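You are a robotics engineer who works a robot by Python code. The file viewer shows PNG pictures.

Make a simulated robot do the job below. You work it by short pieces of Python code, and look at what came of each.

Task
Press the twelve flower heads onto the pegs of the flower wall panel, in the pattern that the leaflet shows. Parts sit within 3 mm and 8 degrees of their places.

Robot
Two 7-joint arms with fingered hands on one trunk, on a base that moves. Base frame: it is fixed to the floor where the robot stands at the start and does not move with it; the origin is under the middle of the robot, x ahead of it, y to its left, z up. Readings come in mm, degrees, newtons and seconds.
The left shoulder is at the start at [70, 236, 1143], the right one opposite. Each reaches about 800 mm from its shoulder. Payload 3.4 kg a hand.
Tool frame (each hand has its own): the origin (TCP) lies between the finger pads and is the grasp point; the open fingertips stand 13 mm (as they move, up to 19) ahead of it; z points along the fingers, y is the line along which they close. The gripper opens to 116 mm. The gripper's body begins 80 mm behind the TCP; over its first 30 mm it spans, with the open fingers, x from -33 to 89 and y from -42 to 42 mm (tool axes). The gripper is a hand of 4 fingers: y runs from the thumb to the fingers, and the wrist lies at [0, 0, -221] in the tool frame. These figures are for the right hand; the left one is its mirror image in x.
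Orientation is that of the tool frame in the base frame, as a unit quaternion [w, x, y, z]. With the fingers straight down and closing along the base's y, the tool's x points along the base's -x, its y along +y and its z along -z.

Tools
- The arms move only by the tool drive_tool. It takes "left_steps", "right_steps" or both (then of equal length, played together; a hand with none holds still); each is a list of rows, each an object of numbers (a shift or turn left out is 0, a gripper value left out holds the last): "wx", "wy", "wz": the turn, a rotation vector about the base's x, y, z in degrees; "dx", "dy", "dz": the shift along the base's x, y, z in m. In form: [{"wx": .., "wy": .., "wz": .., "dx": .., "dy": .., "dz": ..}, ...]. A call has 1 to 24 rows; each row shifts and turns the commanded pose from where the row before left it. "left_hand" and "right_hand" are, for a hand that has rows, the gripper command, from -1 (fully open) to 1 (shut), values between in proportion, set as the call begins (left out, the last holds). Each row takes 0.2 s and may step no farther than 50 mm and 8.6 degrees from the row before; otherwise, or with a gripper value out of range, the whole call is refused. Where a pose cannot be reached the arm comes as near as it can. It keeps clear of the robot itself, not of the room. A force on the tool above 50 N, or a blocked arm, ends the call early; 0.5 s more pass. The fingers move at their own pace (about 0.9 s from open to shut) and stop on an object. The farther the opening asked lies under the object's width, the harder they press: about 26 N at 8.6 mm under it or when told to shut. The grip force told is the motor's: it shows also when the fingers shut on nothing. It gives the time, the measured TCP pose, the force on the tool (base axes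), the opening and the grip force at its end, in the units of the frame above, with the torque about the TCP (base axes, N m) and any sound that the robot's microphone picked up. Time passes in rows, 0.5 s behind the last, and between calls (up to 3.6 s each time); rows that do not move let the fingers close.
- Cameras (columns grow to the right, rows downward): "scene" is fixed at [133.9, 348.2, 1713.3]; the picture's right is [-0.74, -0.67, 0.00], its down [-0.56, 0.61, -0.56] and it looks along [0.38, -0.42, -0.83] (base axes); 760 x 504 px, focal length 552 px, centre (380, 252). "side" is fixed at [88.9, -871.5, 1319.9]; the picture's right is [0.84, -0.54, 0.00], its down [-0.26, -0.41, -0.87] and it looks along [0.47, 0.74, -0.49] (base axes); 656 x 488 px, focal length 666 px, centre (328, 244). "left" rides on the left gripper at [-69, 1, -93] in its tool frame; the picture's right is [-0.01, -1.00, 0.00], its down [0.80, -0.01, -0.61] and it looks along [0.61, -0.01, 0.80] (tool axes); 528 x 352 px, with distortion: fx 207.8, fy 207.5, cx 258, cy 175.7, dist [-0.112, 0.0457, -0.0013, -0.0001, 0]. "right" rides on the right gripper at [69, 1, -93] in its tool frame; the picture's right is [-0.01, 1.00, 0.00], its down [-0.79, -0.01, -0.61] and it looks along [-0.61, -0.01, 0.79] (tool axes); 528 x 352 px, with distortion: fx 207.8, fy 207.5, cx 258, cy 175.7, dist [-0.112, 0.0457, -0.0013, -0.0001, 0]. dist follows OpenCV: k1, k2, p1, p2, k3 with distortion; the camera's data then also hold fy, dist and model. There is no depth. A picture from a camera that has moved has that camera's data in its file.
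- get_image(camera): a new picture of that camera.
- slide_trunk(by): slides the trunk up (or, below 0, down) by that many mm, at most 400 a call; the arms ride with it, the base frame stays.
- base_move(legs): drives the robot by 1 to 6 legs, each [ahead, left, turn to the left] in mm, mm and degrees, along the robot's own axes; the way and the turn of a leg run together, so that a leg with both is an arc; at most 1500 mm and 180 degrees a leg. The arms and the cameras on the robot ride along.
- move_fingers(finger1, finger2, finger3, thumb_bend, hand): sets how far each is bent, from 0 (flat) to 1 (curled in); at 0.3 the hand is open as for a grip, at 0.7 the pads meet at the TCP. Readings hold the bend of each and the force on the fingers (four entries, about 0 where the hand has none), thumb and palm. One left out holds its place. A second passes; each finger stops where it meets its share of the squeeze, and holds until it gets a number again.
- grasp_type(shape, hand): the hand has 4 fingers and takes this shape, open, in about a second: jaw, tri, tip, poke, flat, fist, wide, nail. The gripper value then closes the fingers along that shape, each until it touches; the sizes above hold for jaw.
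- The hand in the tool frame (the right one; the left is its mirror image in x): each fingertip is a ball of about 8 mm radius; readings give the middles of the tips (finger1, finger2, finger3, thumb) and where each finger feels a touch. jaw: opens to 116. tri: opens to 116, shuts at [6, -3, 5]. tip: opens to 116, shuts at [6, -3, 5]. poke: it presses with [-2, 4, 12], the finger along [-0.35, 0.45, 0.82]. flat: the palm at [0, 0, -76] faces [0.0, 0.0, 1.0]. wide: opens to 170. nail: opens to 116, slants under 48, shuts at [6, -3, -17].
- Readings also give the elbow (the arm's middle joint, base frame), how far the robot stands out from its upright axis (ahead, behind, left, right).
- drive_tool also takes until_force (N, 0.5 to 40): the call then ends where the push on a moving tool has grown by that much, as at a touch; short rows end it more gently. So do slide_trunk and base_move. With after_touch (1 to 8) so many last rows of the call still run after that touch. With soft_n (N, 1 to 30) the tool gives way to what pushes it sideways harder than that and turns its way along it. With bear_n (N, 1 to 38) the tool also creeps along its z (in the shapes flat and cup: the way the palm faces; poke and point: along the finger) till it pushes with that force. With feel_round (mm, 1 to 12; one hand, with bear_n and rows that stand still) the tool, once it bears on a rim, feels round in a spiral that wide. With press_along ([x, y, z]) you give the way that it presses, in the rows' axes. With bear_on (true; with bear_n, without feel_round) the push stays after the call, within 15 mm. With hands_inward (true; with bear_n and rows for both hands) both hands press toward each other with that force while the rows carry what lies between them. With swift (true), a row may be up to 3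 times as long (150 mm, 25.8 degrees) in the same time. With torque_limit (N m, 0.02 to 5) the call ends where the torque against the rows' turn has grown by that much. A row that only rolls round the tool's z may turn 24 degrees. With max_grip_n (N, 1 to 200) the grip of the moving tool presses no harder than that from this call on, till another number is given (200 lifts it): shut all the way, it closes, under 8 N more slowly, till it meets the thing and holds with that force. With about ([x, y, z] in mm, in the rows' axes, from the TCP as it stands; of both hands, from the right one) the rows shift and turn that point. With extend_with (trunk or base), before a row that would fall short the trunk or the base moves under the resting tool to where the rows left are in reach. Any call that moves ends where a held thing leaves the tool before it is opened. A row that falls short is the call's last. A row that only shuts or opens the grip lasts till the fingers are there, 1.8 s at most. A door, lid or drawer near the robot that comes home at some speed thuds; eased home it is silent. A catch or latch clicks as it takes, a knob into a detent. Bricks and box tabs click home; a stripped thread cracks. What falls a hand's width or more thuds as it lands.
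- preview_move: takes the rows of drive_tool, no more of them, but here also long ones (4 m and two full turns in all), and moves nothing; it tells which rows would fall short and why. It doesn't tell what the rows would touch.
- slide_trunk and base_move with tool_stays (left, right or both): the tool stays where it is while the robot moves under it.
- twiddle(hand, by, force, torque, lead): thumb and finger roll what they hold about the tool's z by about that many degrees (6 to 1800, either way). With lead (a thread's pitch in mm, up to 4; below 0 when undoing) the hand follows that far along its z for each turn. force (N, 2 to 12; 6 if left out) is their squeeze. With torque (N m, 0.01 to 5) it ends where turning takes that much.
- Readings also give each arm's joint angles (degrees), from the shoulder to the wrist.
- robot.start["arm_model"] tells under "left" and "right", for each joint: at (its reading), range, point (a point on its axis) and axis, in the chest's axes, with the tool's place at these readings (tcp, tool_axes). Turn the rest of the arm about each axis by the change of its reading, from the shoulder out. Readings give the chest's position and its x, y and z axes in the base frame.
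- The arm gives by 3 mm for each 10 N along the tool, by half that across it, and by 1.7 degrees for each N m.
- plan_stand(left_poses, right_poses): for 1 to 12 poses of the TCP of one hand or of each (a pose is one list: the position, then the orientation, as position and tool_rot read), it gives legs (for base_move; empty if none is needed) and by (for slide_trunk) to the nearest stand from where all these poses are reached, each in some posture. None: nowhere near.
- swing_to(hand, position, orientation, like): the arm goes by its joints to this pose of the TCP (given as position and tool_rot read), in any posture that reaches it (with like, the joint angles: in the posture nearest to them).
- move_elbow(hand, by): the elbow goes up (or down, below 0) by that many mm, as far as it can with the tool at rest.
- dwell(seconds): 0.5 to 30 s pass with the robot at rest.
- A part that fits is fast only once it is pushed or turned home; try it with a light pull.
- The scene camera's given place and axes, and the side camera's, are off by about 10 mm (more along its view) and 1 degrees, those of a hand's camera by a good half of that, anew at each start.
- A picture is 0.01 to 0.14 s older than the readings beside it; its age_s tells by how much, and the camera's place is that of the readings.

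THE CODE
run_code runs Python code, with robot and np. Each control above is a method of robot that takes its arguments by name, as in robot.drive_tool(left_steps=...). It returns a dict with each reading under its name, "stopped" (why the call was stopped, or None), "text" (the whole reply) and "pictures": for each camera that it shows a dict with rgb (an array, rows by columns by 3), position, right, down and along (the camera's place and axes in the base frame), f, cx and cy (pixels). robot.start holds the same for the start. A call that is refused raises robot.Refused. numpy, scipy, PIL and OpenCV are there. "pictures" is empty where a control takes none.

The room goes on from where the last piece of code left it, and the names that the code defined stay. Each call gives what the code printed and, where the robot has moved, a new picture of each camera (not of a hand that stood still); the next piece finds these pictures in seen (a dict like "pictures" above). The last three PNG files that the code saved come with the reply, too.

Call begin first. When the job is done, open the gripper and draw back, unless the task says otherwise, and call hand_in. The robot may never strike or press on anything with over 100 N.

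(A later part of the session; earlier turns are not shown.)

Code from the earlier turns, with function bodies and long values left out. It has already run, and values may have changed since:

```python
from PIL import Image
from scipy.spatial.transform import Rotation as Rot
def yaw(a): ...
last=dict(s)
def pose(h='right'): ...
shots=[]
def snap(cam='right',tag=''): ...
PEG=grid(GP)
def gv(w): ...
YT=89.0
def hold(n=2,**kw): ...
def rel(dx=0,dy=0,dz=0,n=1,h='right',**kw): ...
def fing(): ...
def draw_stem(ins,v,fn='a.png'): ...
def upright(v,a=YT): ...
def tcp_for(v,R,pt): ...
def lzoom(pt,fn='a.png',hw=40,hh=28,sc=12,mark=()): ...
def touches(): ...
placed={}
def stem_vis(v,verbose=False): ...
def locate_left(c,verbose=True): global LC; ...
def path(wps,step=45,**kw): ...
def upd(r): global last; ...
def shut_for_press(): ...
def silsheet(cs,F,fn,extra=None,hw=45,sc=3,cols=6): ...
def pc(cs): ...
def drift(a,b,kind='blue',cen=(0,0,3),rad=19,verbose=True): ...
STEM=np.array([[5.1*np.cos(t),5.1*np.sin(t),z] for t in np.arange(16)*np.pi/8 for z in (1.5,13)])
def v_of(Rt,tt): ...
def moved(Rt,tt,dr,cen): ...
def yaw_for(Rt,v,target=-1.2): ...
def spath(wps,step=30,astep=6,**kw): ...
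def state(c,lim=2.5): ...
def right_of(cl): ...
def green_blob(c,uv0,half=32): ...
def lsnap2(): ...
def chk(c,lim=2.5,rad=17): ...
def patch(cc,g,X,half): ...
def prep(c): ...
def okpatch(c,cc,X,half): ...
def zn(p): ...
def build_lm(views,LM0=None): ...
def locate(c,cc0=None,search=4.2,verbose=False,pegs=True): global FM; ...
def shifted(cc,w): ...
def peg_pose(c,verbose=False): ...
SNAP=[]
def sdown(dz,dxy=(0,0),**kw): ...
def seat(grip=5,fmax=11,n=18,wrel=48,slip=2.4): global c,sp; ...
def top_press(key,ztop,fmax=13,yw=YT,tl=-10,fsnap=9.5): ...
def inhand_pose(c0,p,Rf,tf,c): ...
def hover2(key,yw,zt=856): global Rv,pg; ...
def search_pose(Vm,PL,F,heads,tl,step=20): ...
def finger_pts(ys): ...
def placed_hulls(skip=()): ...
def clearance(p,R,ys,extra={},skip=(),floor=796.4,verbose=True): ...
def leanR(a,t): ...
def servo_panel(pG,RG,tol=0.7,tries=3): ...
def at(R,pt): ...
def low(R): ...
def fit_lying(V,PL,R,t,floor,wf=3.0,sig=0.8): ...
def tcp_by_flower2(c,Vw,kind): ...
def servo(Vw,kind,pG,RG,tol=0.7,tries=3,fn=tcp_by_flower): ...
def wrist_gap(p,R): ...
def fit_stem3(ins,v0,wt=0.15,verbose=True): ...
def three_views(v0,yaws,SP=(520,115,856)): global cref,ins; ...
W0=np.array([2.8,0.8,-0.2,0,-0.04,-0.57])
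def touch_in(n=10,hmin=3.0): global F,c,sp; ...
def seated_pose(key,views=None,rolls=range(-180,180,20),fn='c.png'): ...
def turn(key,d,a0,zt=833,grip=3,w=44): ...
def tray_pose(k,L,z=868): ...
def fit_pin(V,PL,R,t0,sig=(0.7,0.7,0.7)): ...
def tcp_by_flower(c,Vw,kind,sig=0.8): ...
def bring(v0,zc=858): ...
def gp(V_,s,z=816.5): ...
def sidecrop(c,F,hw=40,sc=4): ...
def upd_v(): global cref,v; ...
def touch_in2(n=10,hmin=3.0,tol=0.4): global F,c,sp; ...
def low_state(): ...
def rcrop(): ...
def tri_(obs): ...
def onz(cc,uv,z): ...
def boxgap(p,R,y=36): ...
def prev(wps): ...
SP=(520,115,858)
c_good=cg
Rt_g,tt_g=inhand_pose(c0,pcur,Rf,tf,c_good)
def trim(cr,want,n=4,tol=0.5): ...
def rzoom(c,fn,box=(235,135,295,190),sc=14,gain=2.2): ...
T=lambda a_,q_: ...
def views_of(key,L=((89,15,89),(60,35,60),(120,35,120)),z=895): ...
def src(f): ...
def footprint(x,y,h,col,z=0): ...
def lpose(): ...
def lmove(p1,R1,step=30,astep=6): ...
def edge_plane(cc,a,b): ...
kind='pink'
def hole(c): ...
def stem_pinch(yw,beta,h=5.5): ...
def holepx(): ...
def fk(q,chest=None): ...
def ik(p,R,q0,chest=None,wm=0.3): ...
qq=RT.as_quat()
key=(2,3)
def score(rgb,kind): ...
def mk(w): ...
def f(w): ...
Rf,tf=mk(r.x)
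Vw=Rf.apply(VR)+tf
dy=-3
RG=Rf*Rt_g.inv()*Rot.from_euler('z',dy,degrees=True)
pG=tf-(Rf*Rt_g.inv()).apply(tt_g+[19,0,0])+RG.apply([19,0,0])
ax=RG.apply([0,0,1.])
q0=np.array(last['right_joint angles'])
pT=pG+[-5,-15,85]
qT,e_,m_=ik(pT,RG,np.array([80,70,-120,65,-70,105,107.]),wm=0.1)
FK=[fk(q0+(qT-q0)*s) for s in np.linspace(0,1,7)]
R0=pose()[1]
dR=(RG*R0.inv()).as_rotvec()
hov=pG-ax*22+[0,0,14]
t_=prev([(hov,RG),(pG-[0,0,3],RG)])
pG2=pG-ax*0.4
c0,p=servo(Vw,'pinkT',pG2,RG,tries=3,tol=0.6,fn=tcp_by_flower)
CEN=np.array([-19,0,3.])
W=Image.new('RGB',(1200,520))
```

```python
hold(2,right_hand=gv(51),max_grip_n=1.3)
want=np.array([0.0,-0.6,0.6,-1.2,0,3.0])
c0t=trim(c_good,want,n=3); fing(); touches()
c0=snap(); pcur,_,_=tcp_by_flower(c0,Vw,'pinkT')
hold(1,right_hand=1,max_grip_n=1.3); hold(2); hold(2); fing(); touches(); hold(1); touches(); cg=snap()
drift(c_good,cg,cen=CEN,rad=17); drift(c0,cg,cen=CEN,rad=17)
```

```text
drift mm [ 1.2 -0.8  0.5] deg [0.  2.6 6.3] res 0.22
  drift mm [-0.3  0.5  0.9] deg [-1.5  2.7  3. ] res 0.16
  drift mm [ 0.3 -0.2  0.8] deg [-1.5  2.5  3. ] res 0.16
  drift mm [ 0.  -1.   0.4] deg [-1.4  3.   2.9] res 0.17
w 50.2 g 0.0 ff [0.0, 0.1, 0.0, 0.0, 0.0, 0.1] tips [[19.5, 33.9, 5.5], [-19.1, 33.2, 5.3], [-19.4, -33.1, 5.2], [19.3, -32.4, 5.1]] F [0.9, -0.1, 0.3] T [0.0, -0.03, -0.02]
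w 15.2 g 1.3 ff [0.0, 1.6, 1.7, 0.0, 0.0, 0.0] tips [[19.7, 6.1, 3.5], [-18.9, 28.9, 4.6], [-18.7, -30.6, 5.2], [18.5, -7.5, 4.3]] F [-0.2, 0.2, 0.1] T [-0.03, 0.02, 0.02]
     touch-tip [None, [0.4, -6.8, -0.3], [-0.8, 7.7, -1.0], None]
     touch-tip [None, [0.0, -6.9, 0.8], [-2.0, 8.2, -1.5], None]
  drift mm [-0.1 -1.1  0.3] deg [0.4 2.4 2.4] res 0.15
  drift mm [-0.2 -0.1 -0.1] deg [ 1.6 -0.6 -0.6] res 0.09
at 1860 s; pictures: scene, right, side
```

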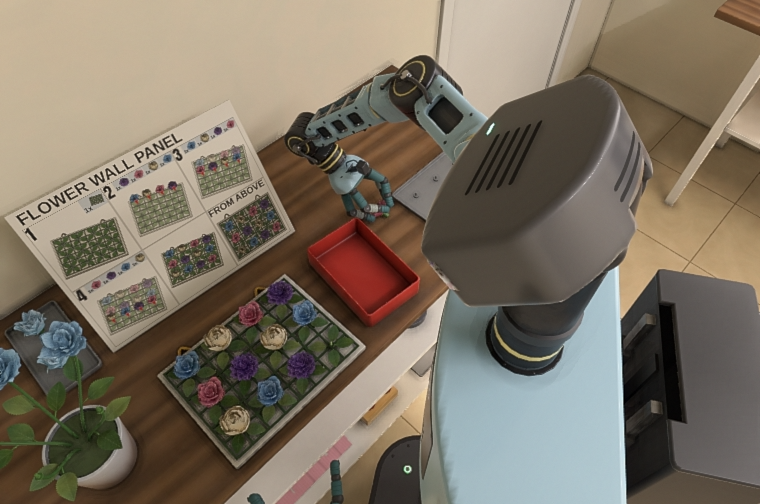

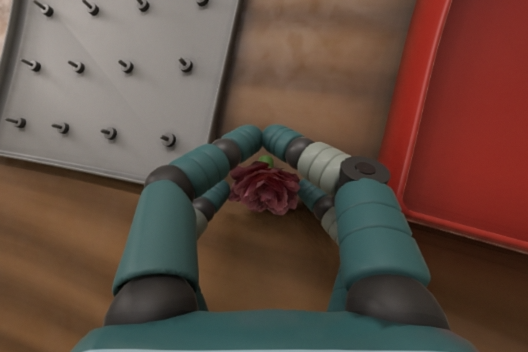

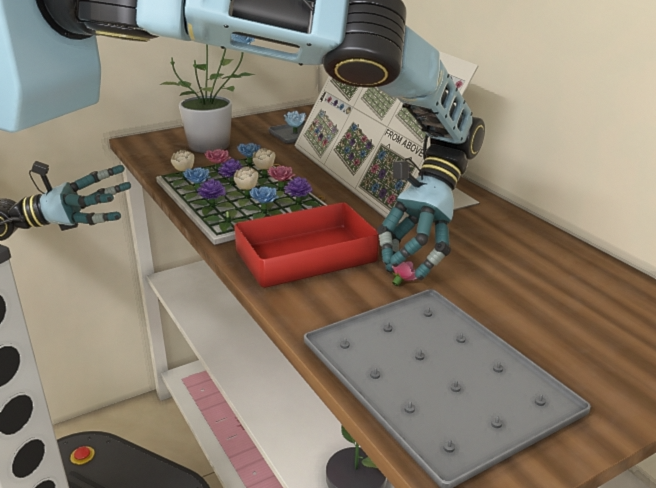

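```python
hold(3,right_hand=gv(51),max_grip_n=5); hold(1,max_grip_n=1.3)
want=np.array([0.0,-0.4,0.9,-2.6,0,2.6])
c0t=trim(c_good,want,n=3); fing(); touches()
c0=snap()
hold(1,right_hand=1,max_grip_n=1.3); hold(2); hold(2); fing(); touches(); hold(1); touches(); cg=snap()
dg=drift(c_good,cg,cen=CEN,rad=17); drift(c0,cg,cen=CEN,rad=17); print(last['right_touch'])
```

```text
drift mm [ 0.1 -0.7  0.1] deg [-0.   2.5  2.1] res 0.16
  drift mm [ 0.1 -0.8  0.9] deg [-1.9  2.3  2.6] res 0.14
w 50.4 g 0.1 ff [0.1, 0.1, 0.1, 0.1, 0.0, 0.0] tips [[19.2, 33.1, 4.4], [-18.7, 32.8, 5.2], [-19.7, -32.8, 5.2], [18.8, -33.8, 5.1]] F [0.6, 0.3, -0.3] T [0.01, 0.02, -0.01]
w 11.5 g 1.2 ff [0.0, 1.8, 1.8, 0.1, 0.0, 0.1] tips [[18.9, 8.3, 4.7], [-19.3, 27.8, 5.4], [-19.0, -31.6, 4.6], [18.4, -6.0, 5.2]] F [0.1, 0.0, 0.7] T [0.01, 0.03, 0.01]
     touch-tip [None, [0.4, -6.8, 0.8], [-1.5, 7.2, 1.5], None]
     touch-tip [None, [0.7, -6.8, 0.3], [-1.2, 7.8, -0.1], None]
  drift mm [-0.3 -1.8  0.9] deg [-2.4  1.8  2.2] res 0.13
  drift mm [-0.5 -0.9  0.1] deg [-1.  -0.7 -0.5] res 0.12
[None, [-18.6, 21.0, 5.7], [-20.2, -23.8, 4.5], None]
at 1871 s; pictures: scene, right, side
```

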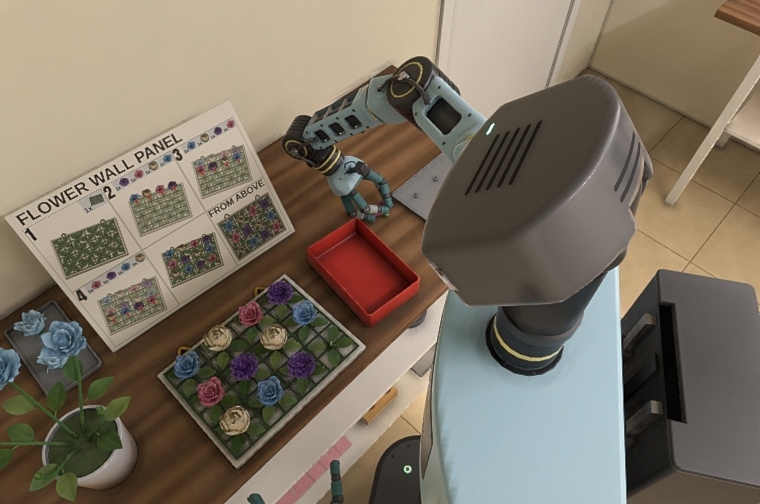

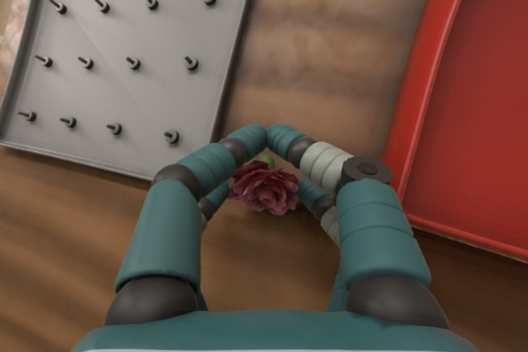

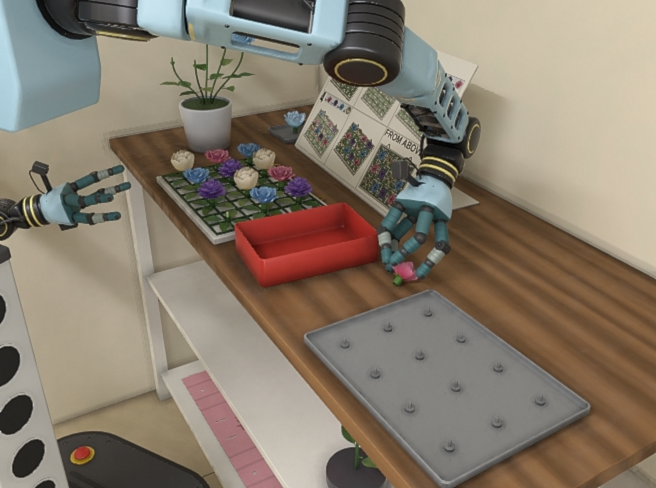

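```python
rel(0,-1,8,n=2); chk(snap()); rel(0,-3,25,n=3); c=snap(); chk(c)
Rt,tt=moved(Rt_g,tt_g,drift(c_good,c,cen=CEN,rad=17,verbose=False),CEN); v0=v_of(Rt,tt); ya=yaw_for(Rt,v0,-1.7); print(v0,ya)
T=lambda a_,q_:(tcp_for(v0,upright(v0,a_),q_),upright(v0,a_))
spath([T(60,[650,-190,830])],step=20,astep=5); chk(snap()); print(last['right_joint angles'],last['right_elbow'])
Rv=upright(v0,ya); q=tcp_for(v0,Rv,PEG[key]+[0,0,-2]); clearance(q,Rv,[8,30,31,8],skip=[key]); clearance(q,Rv,[34]*4,skip=[key]); print(boxgap(q+[-5.7,1.4,0],Rv,34))
print(prev([T(85,[635,-80,860]),T(115,[610,20,864]),T(150,[555,95,862]),T(172,SP),T(ya,SP),T(ya,PEG[key]+[-5.7,1.4,45]),T(ya,PEG[key]+[-5.7,1.4,-5])]))
```

```text
drift mm [-0.2 -0.   0.1] deg [ 0.2 -0.6  0. ] res 0.04
   ff [0.1 1.8 1.8 0. ]     touch-tip [None, [0.8, -6.5, 0.4], [-0.8, 7.1, 0.0], None]
  drift mm [-0.1 -0.1 -0. ] deg [ 0.5 -0.9  0.1] res 0.07
   ff [0.1 1.7 1.7 0. ]     touch-tip [None, [0.3, -7.1, 0.2], [-0.3, 7.9, 0.6], None]
[-14.7   2.   33.2  13.    5.6] 94.01933612221848
  drift mm [-1.1  0.1  1.3] deg [-0.4 -1.5 -0.5] res 0.16
   ff [0.1 1.7 1.7 0. ]     touch-tip [None, [0.1, -7.3, 0.4], [-0.7, 7.5, 1.2], None]
[88.2, 119.4, -113.8, 119.4, -101.4, 53.6, 62.3] [342.5, -369.1, 1194.0]
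  clear {(1, 3): 10.2, 'floor': 19.3}
  clear {(1, 3): 7.4, 'floor': 16.8}
(30.4, 72.7, 813.2)
right hand would fall short: row 12 (row 12: joint 4 at its end (1 is at the shoulder); short by 18.0 mm and 0.0 degrees; another posture of the arm reaches the last pose; with extend_with the robot looks for a place from which the rows are in reach)
at 1879 s; pictures: scene, right, side
```

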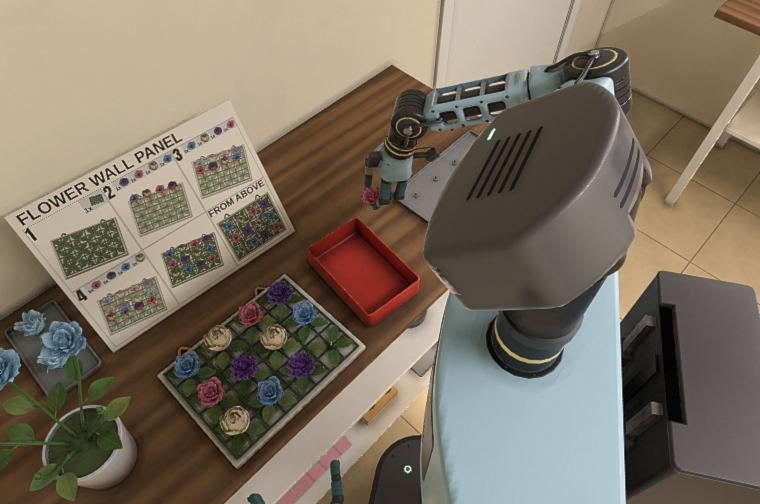

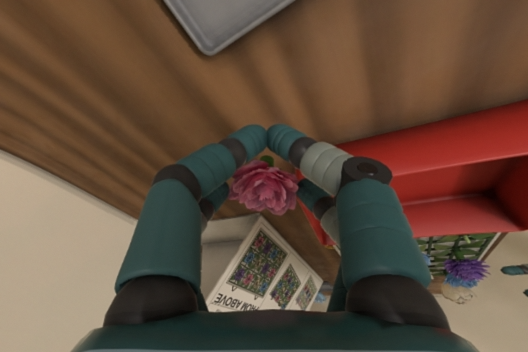

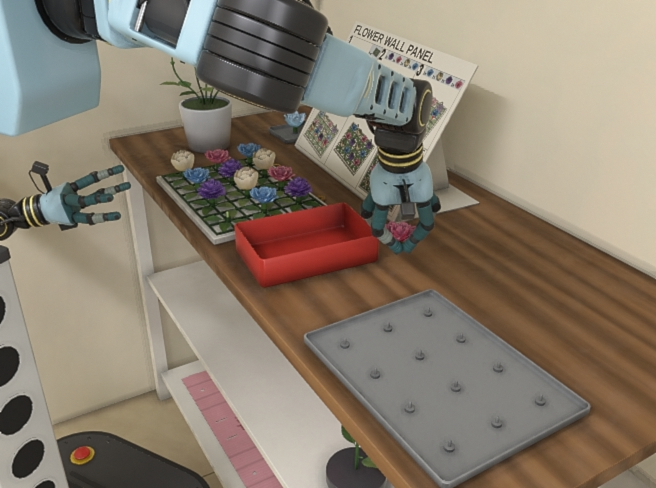

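```python
upd(robot.slide_trunk(by=60,tool_stays='both')); print(last['stopped'],last['chest position'],last['left_position'],last['right_joint angles'])
wps=[T(85,[640,-90,858]),T(115,[612,20,864]),T(150,[555,95,862]),T(172,SP)]
t_=prev(wps+[T(ya,SP),T(ya,PEG[key]+[-5.7,1.4,45]),T(ya,PEG[key]+[-5.7,1.4,-5])]); print(t_); assert 'every' in t_
spath(wps,step=32,astep=6); print(last['right_joint angles']); assert last['right_joint angles'][0]>0
ins=[]; hold(1); ins.append(lsnap2()); locate_left(ins[-1]); drift(cg,shots[-2],cen=CEN,rad=17); touches(); print(last['right_finger forces'])
spath([T(ya,SP)],astep=6); hold(1); ins.append(lsnap2()); cref=shots[-2]; chk(cref,lim=3)
v=fit_stem3(ins,v0); draw_stem(ins,v,'a.png'); print(last['right_joint angles'])
```

```text
None [134.3, 73.5, 1262.1] [356.5, 292.2, 799.5] [87.7, 112.0, -124.7, 112.5, -105.0, 41.9, 65.4]
every row is in reach
[88.0, 55.4, -117.5, 114.1, -90.0, 57.3, 3.5]
   lm 11 pegs 0 w [6.06, -2.62, -0.5, -0.12, -0.13, -0.13] med 0.25
  left cam [-4.96, -2.37, 6.2, 0.17, 0.46, 0.23] med 0.16
  drift mm [-1.7  0.   1.7] deg [ 0.  -1.9 -0.5] res 0.21
     touch-tip [None, [1.1, -5.9, 0.7], [-1.5, 6.4, 1.6], None]
[0.0, 1.7, 1.5, 0.0, 0.1, 0.0]
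   lm 6 pegs 1 w [6.19, -1.93, -0.22, -0.05, -0.07, -0.45] med 0.51
  drift mm [-1.7  0.1  2.2] deg [-1.6 -1.4 -1.6] res 0.24
   ff [0.1 1.6 1.5 0. ]     touch-tip [None, [-0.6, -7.2, 0.6], [-0.6, 5.6, 1.8], None]
stem [-14.56, 2.15, 32.36, 12.73, 3.79] model [-14.7, 2.0, 33.2, 13.0, 5.6] r 4.85 n [42, 41] off [0.0, 0.0, 0.8, -0.0, 0.0, -0.8, 0.0, 0.0]
[81.3, 65.4, -117.5, 133.3, -128.1, 56.3, 105.0]
at 1893 s; pictures: scene, right, side, a.png
```

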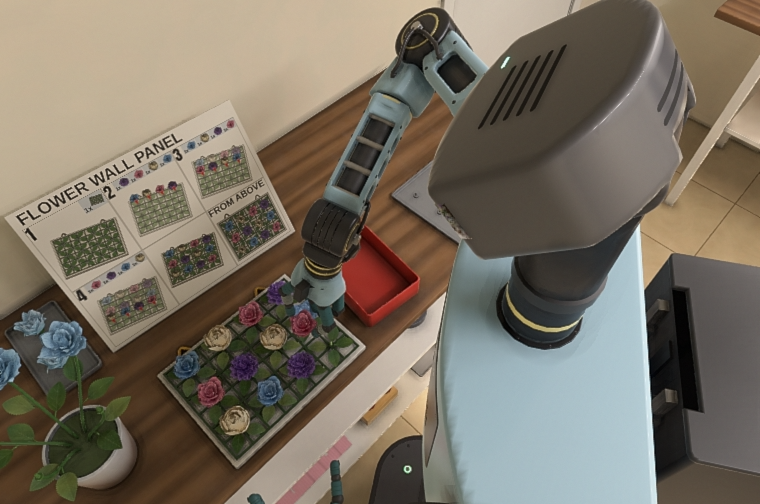

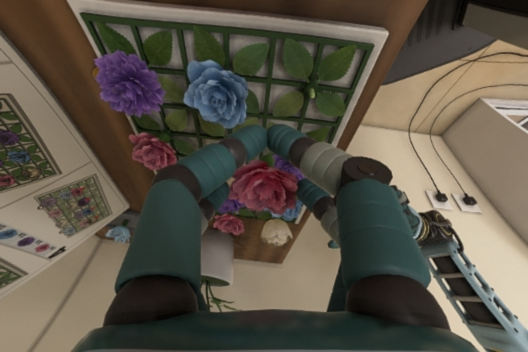

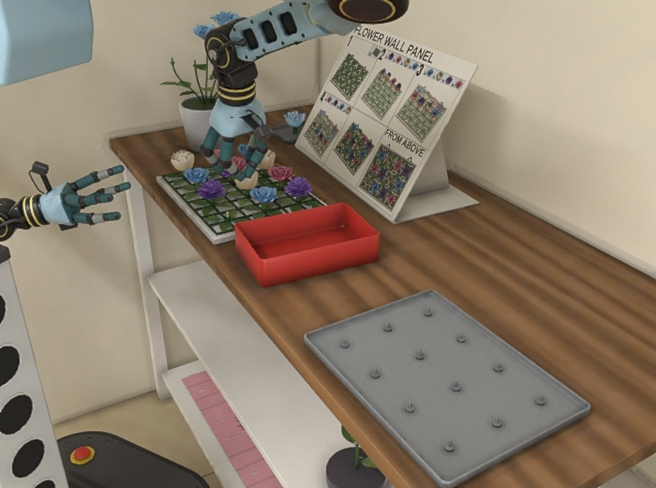

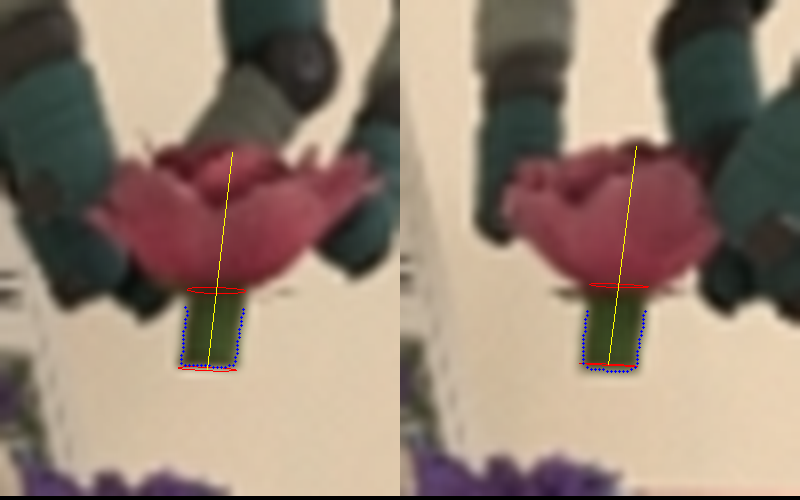

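```python
W0[:]=[6.0,-2.0,-0.2,0,-0.05,-0.4]
v[2]+=0.5; pg=PEG[key]; Rv=upright(v,ya)
spath([(tcp_for(v,Rv,[pg[0]-4,pg[1]+6,848]),Rv),(tcp_for(v,Rv,[pg[0]-6,pg[1]+2,824]),Rv)])
upd_v(); c,sp=stem_vis(v,True); print(sp-pg); rel(*(pg+[0,0,11]-sp),n=2)
for it in range(3):
    c,sp=stem_vis(v,True); e=(pg-sp)[:2]; print('     ',sp-pg)
    if np.linalg.norm(e)<0.8 and sp[2]-pg[2]<10.5: break
    rel(e[0]*0.6,e[1]*0.6,-min(2.0,max(0,sp[2]-pg[2]-9)))
upd_v(); c,sp=stem_vis(v,True); print(sp-pg); lzoom(pg+[0,0,8],'a.png',hw=20,hh=20,sc=18,mark=[pg,sp]); print(last['right_finger forces'],last['right_joint angles']); touches()
rzoom(c,'b.png')
```

```text
drift mm [-0.1  0.   0.1] deg [-0.3 -0.2 -0.2] res 0.06
v [-14.8   2.3  33.   12.6   4. ]
[ 0.2 -0.3 15.8]
      [ 0.7  0.1 11.5]
      [-0.2  0.4 10. ]
  drift mm [ 0.1 -0.  -0. ] deg [0.1 0.1 0.1] res 0.03
v [-14.7   2.2  33.   12.7   3.9]
[-0.2  0.3 10.1]
[0.0, 1.6, 1.6, 0.1, 0.0, 0.0] [73.6, 67.5, -120.4, 133.6, -137.6, 52.9, 107.9]
     touch-tip [None, [0.9, -7.0, 1.1], [-0.8, 6.0, 2.7], None]
at 1899 s; pictures: scene, right, side, a.png, b.png
```

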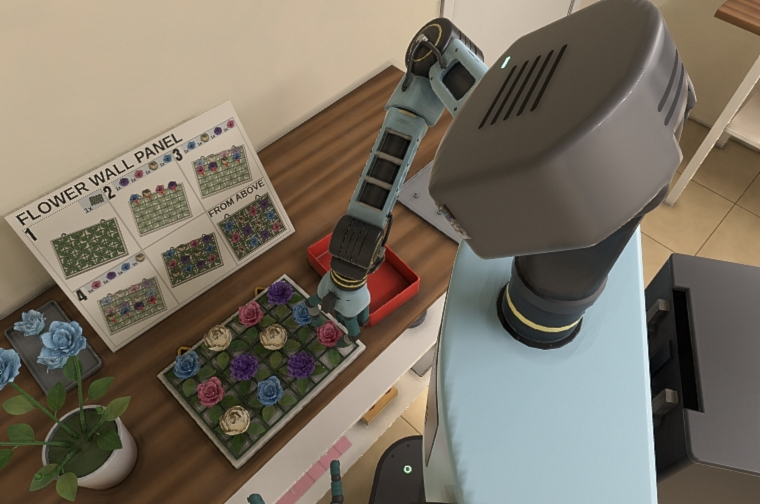

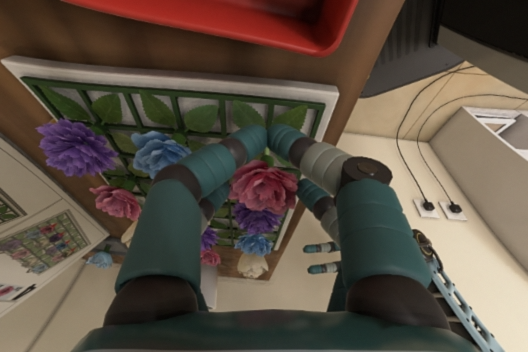

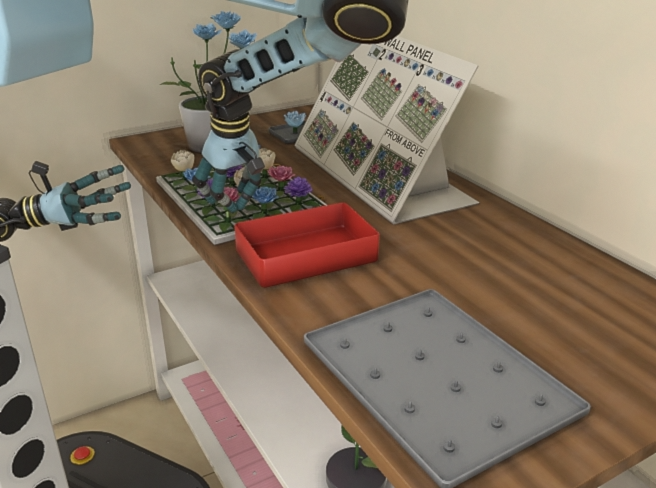

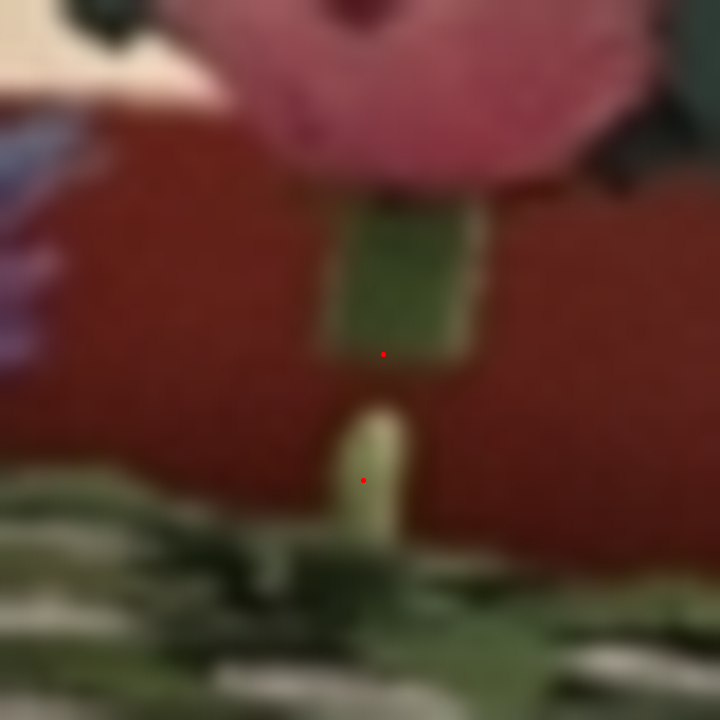

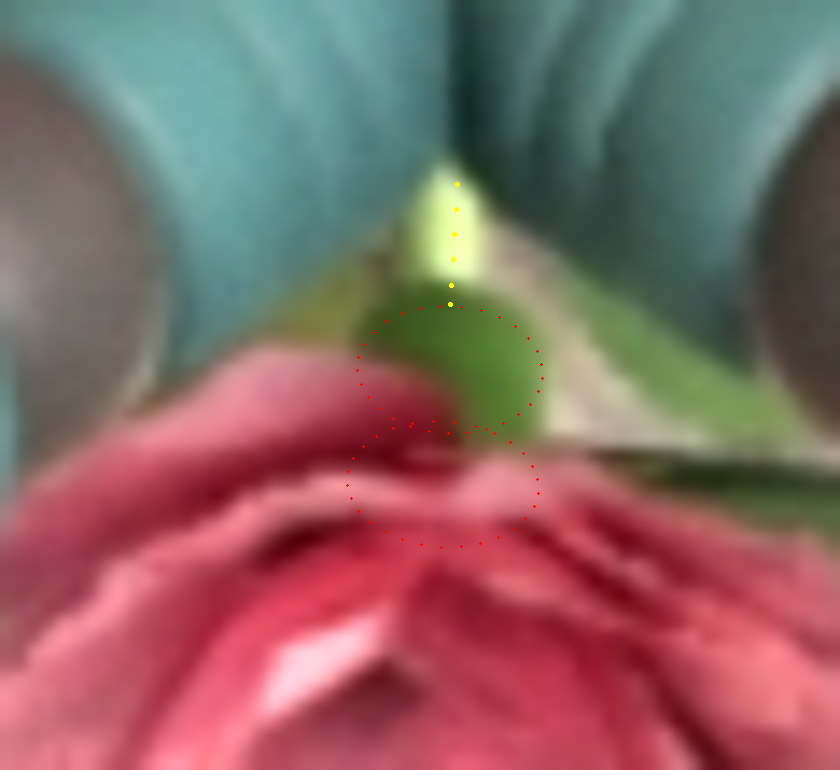

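```python
v[:3]+=Rv.inv().apply(np.array([-0.72,-0.05,8.9])-(sp-pg))
c,sp=stem_vis(v); cref=c
rel(0.7,0.05,-1.8); hold(1); c,sp=stem_vis(v); print(sp-pg)
if np.linalg.norm((sp-pg)[:2])>0.5:
    e=(pg-sp)[:2]; rel(e[0]*0.7,e[1]*0.7,0); hold(1); c,sp=stem_vis(v); print(sp-pg)
drift(cref,c,cen=CEN,rad=17); lzoom(pg+[0,0,8],'a.png',hw=20,hh=20,sc=18,mark=[pg,sp]); rzoom(c,'b.png'); touches(); print(last['right_finger forces'])
```

```text
[-0.1  0.3  7.4]
  drift mm [-0.1 -0.  -0. ] deg [ 0.2 -0.6  0.1] res 0.05
     touch-tip [None, [0.5, -6.8, 0.5], [-0.5, 6.4, 2.3], None]
[0.1, 1.6, 1.5, 0.0, 0.1, 0.1]
at 1902 s; pictures: scene, side, a.png, b.png
```

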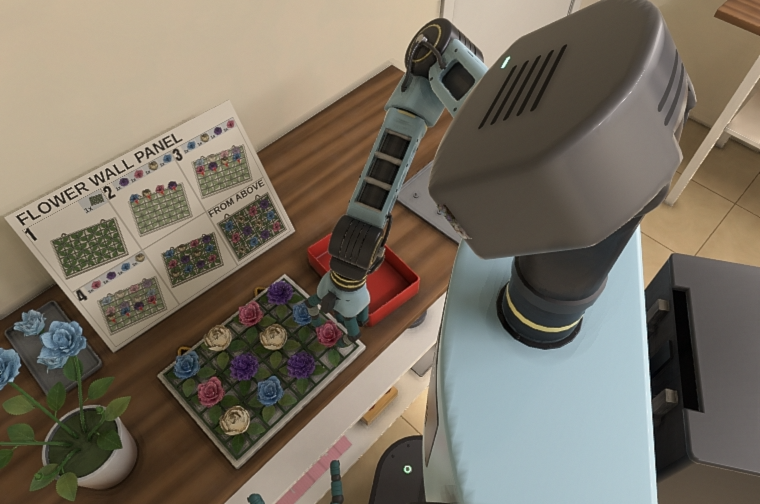

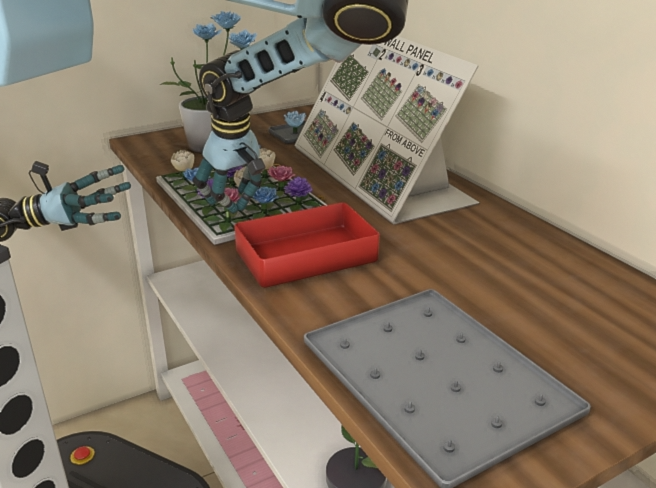

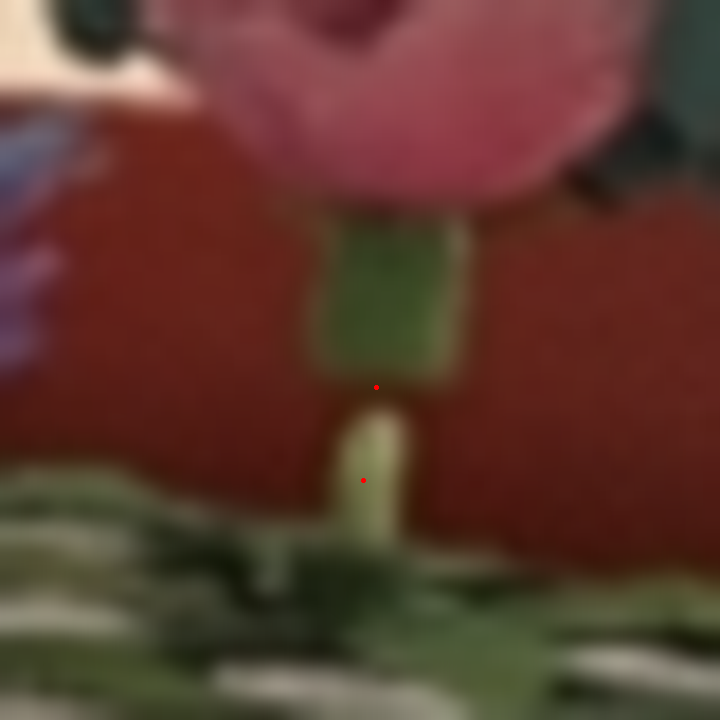

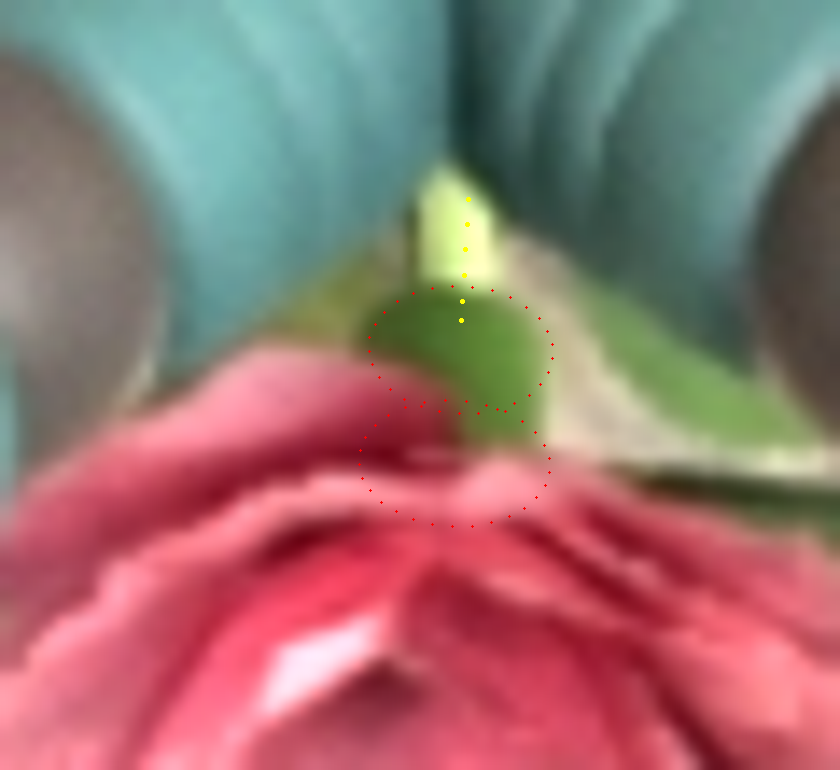

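```python
touch_in2(); touches(); rzoom(c,'b.png')
```

```text
stem [ 0.6 -0.2  6.7] F [-0.2 -0.  -0.3] ff [0.  1.6 1.5 0. ] drift [ 0.2  0.  -0.1] [-0.  1. -0.]
stem [0.3 0.2 5.4] F [0.6 0.1 0.5] ff [0.  1.6 1.4 0. ] drift [ 0.3  0.  -0.2] [-0.  1. -0.]
stem [-0.5  2.9  4.5] F [-0.1 -0.1 -0.3] ff [0.1 1.6 1.5 0.1] drift [ 0.1 -0.  -0.1] [0. 0. 0.]
stem [ 0.5 -1.2  3.1] F [-0.3 -0.  -0. ] ff [0.  1.7 1.1 0. ] drift [-0.2 -0.1  0.4] [-2.  0. -0.]
stem [ 0.6 -1.5  2.8] F [-0.5 -0.1  0.4] ff [0.  1.8 1.3 0.1] drift [-0.  -0.1  0. ] [-1. -0. -0.]
     touch-tip [None, [0.5, -7.0, 0.5], [0.2, 5.9, 2.0], None]
at 1909 s; pictures: scene, right, side, a.png, b.png
```

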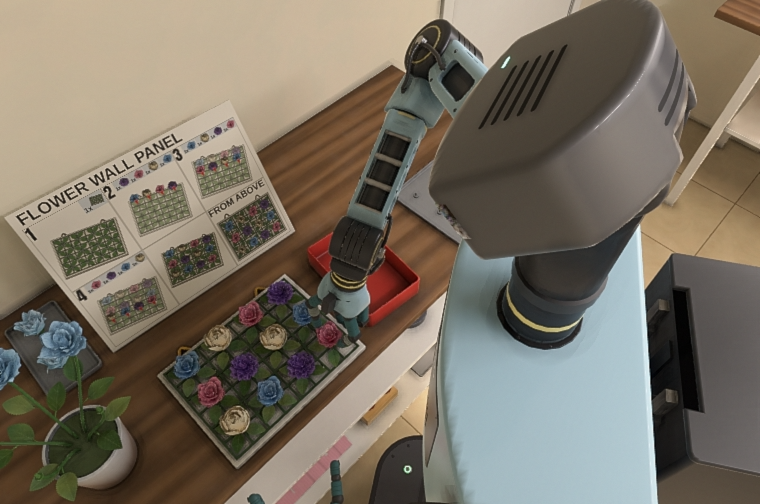

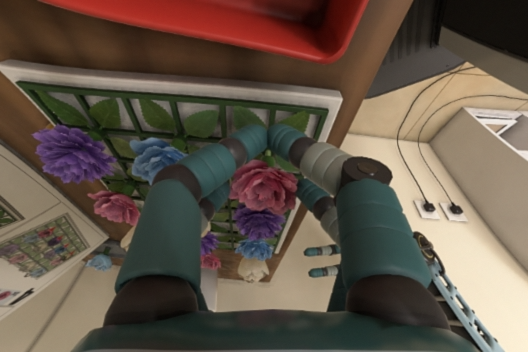

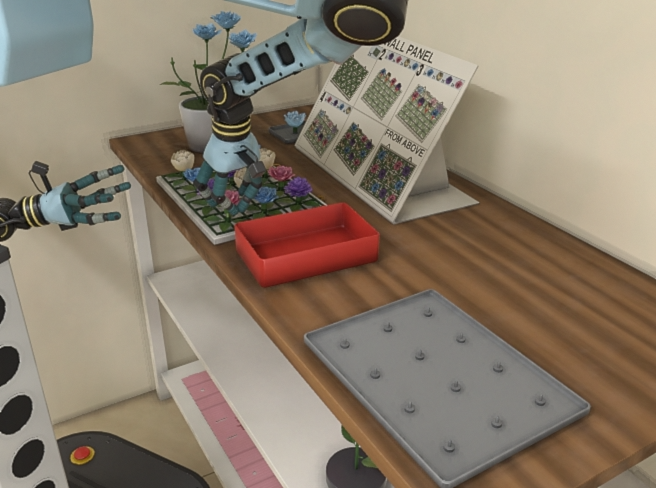

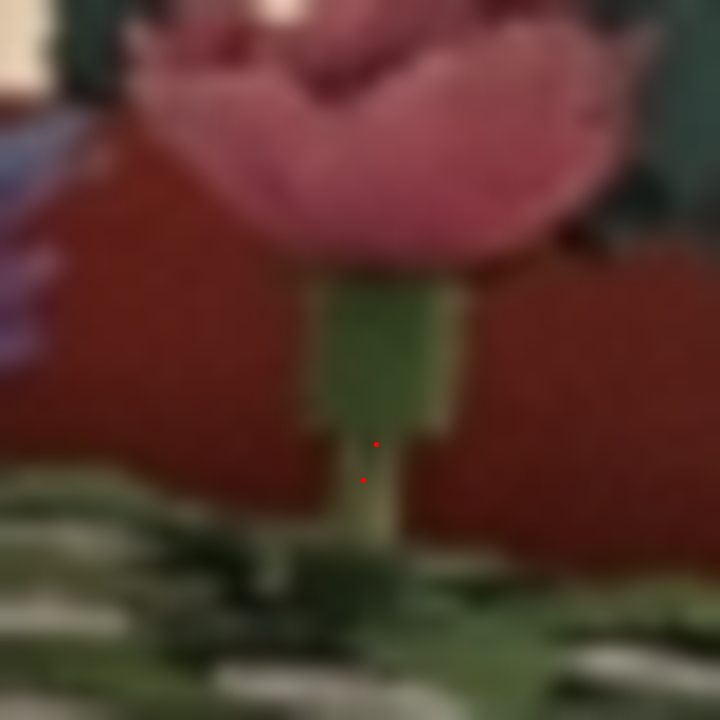

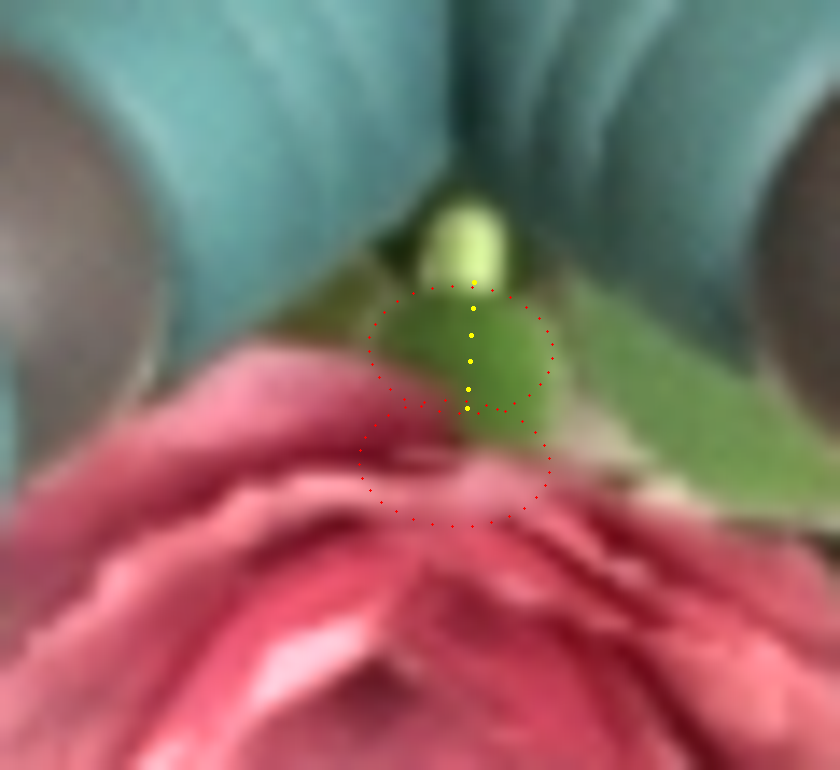

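```python
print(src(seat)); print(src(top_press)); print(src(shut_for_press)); print(pose()); print(placed); print(key,kind)
```

```text
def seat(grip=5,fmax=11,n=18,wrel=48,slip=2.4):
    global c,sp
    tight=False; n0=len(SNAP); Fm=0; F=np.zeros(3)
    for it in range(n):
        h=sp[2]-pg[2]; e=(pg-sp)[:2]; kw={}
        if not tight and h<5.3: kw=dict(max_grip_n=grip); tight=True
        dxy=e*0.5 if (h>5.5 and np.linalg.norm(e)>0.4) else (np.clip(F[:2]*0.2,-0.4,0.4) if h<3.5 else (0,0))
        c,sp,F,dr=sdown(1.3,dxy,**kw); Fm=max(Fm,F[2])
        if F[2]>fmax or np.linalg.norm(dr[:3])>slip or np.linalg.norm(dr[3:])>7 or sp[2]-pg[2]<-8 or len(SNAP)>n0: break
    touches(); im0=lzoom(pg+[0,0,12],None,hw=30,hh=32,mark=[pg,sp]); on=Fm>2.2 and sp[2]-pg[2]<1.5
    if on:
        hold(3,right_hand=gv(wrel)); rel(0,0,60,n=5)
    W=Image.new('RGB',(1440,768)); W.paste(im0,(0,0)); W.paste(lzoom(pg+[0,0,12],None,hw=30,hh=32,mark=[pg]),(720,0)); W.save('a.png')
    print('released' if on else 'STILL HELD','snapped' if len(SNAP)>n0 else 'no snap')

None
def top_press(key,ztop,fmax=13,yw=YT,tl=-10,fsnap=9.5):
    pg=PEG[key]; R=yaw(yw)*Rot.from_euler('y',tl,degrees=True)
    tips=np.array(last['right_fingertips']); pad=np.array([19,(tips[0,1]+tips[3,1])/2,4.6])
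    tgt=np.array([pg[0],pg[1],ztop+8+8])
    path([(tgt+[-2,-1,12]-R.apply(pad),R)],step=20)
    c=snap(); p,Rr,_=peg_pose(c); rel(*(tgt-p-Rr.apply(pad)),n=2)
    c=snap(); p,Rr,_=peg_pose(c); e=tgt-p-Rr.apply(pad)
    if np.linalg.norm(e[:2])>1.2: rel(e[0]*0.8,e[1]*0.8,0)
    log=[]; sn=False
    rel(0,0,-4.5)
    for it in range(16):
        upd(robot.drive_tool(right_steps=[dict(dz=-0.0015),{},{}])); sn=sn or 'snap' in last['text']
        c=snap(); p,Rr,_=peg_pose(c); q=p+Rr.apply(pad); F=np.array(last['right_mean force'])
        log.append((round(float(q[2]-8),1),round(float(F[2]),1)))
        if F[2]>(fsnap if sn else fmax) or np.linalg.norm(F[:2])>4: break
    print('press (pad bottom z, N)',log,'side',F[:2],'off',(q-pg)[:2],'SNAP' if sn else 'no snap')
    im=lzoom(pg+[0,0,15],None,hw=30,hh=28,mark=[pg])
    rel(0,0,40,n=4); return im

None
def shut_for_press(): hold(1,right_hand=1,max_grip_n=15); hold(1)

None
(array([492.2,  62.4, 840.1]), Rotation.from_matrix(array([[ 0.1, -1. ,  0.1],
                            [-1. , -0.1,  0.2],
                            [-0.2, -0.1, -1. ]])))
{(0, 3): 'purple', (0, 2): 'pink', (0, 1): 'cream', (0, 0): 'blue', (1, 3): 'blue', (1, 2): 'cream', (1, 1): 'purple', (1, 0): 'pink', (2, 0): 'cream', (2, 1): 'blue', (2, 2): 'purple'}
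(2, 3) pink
at 1909 s; pictures: none, as the robot has not moved
```

```python
seat(grip=5.5,fmax=8,n=6,wrel=50,slip=2.2); print(pose()[0], SNAP[-3:])
```

```text
stem [ 0.1 -1.7  3.6] F [0.1 0.1 1.2] ff [0.  4.8 4.8 0.1] drift [-0.3 -0.5 -0. ] [-1. -1. -1.]
stem [ 0.8 -0.8  1.2] F [-0.7 -0.6  2.5] ff [0.  5.5 5.  0.1] drift [-0.3 -0.4 -0.1] [-2.  1. -0.]
stem [ 0.6 -1.   0.3] F [-0.7 -0.6  2.8] ff [0.1 5.7 4.9 0. ] drift [-0.4 -0.4 -0. ] [-2.  0. -0.]
stem [-0.4  0.8 -0.2] F [-0.  -0.5  4.5] ff [0.1 5.8 6.  0. ] drift [-0.2 -0.4 -0.4] [-2.  2. -1.]
stem [-0.4  0.2 -0.9] F [ 0.  -0.4  5.4] ff [0.  6.  6.6 0. ] drift [-0.3 -0.5 -0.6] [-2.  1. -1.]
stem [-0.8  0.4 -1.4] F [ 0.7 -0.8  6.6] ff [0.1 5.7 7.3 0. ] drift [-0.3 -0.7 -0.8] [-2.  1. -1.]
     touch-tip [None, [0.2, -6.5, 0.2], [0.4, 5.4, 1.4], None]
released no snap
[490.4  63.3 892.5] []
at 1920 s; pictures: scene, right, side, a.png
```

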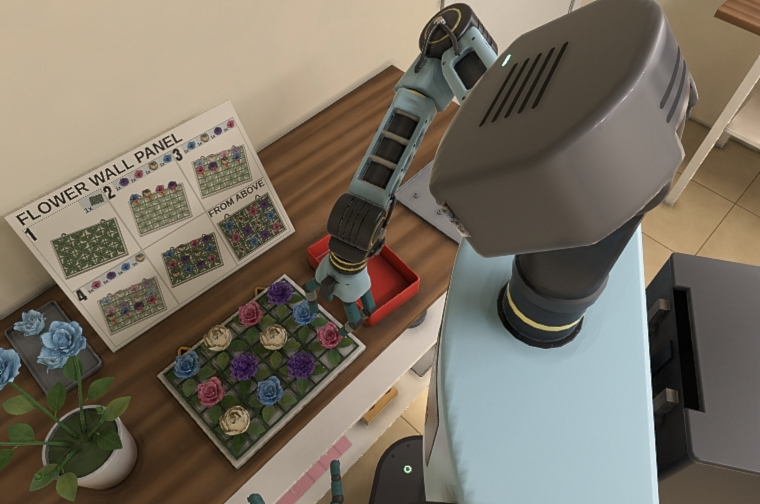

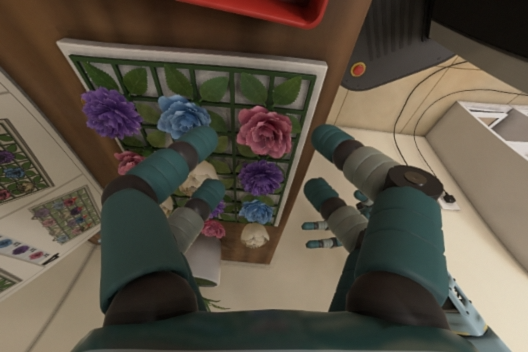

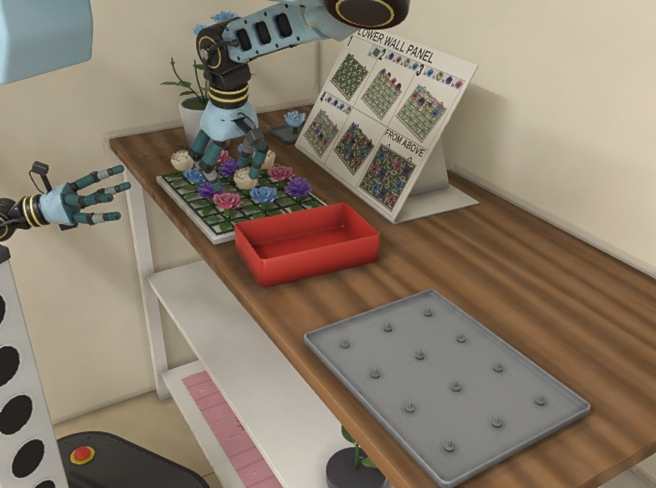

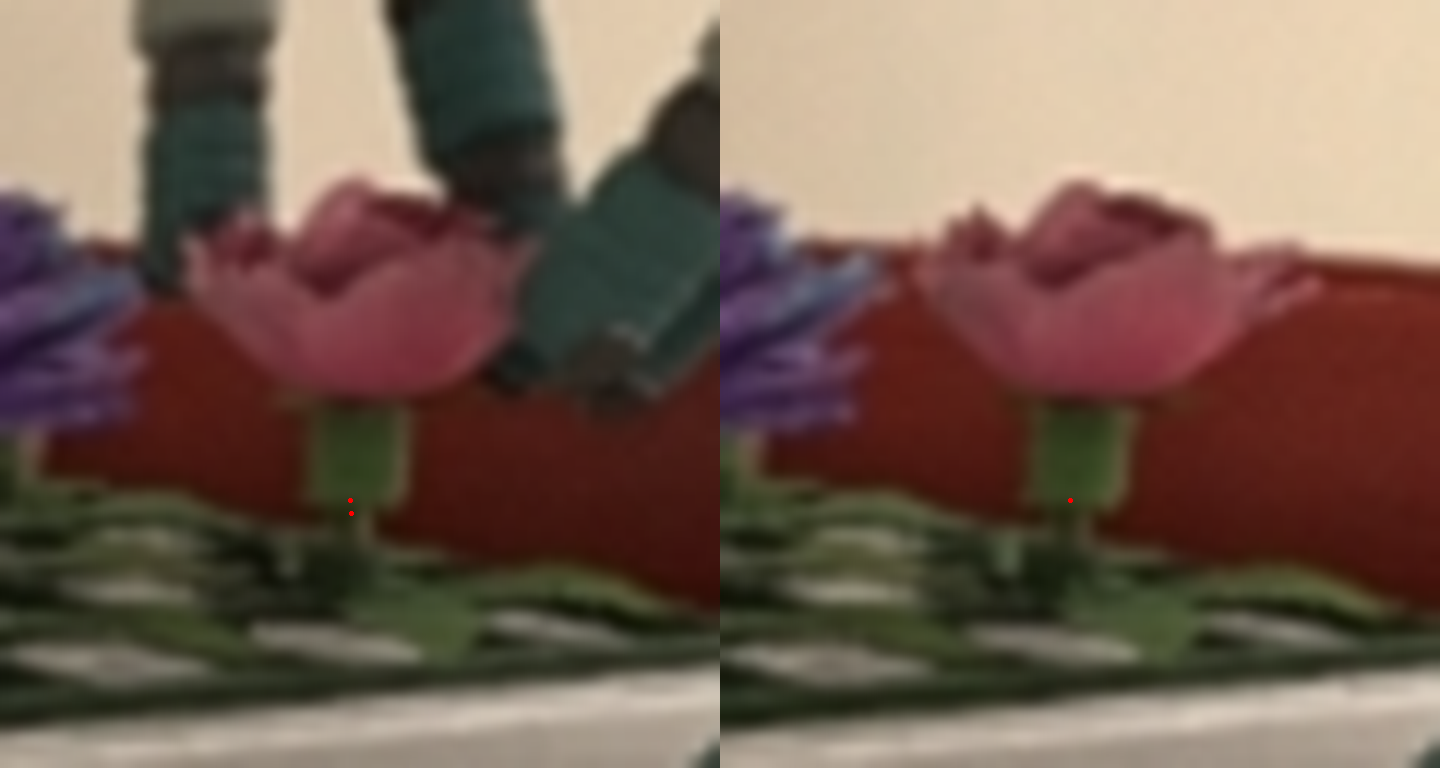

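```python
placed[key]='pink'; p,R=pose(); path([([p[0],p[1],903],yaw(YT))],step=20); shut_for_press(); print(pose()[0]); im=top_press((2,3),846.5)
W=Image.new('RGB',(1440,768)); W.paste(im,(0,0)); W.paste(lzoom(pg+[0,0,12],None,hw=30,hh=32,mark=[pg]),(720,0)); W.save('a.png')
```

```text
[491.7  62.6 902.9]
   >>> heard: snap at 1933.2
press (pad bottom z, N) [(849.1, 0.0), (847.2, -0.2), (844.5, -0.2), (844.1, -0.3), (843.2, 3.0), (843.0, 6.4), (840.9, 6.6), (838.8, 5.9), (838.2, 6.8), (836.9, 10.4)] side [ 1.1 -0.7] off [ 0.2 -0.3] SNAP
at 1936 s; pictures: scene, right, side, a.png
```

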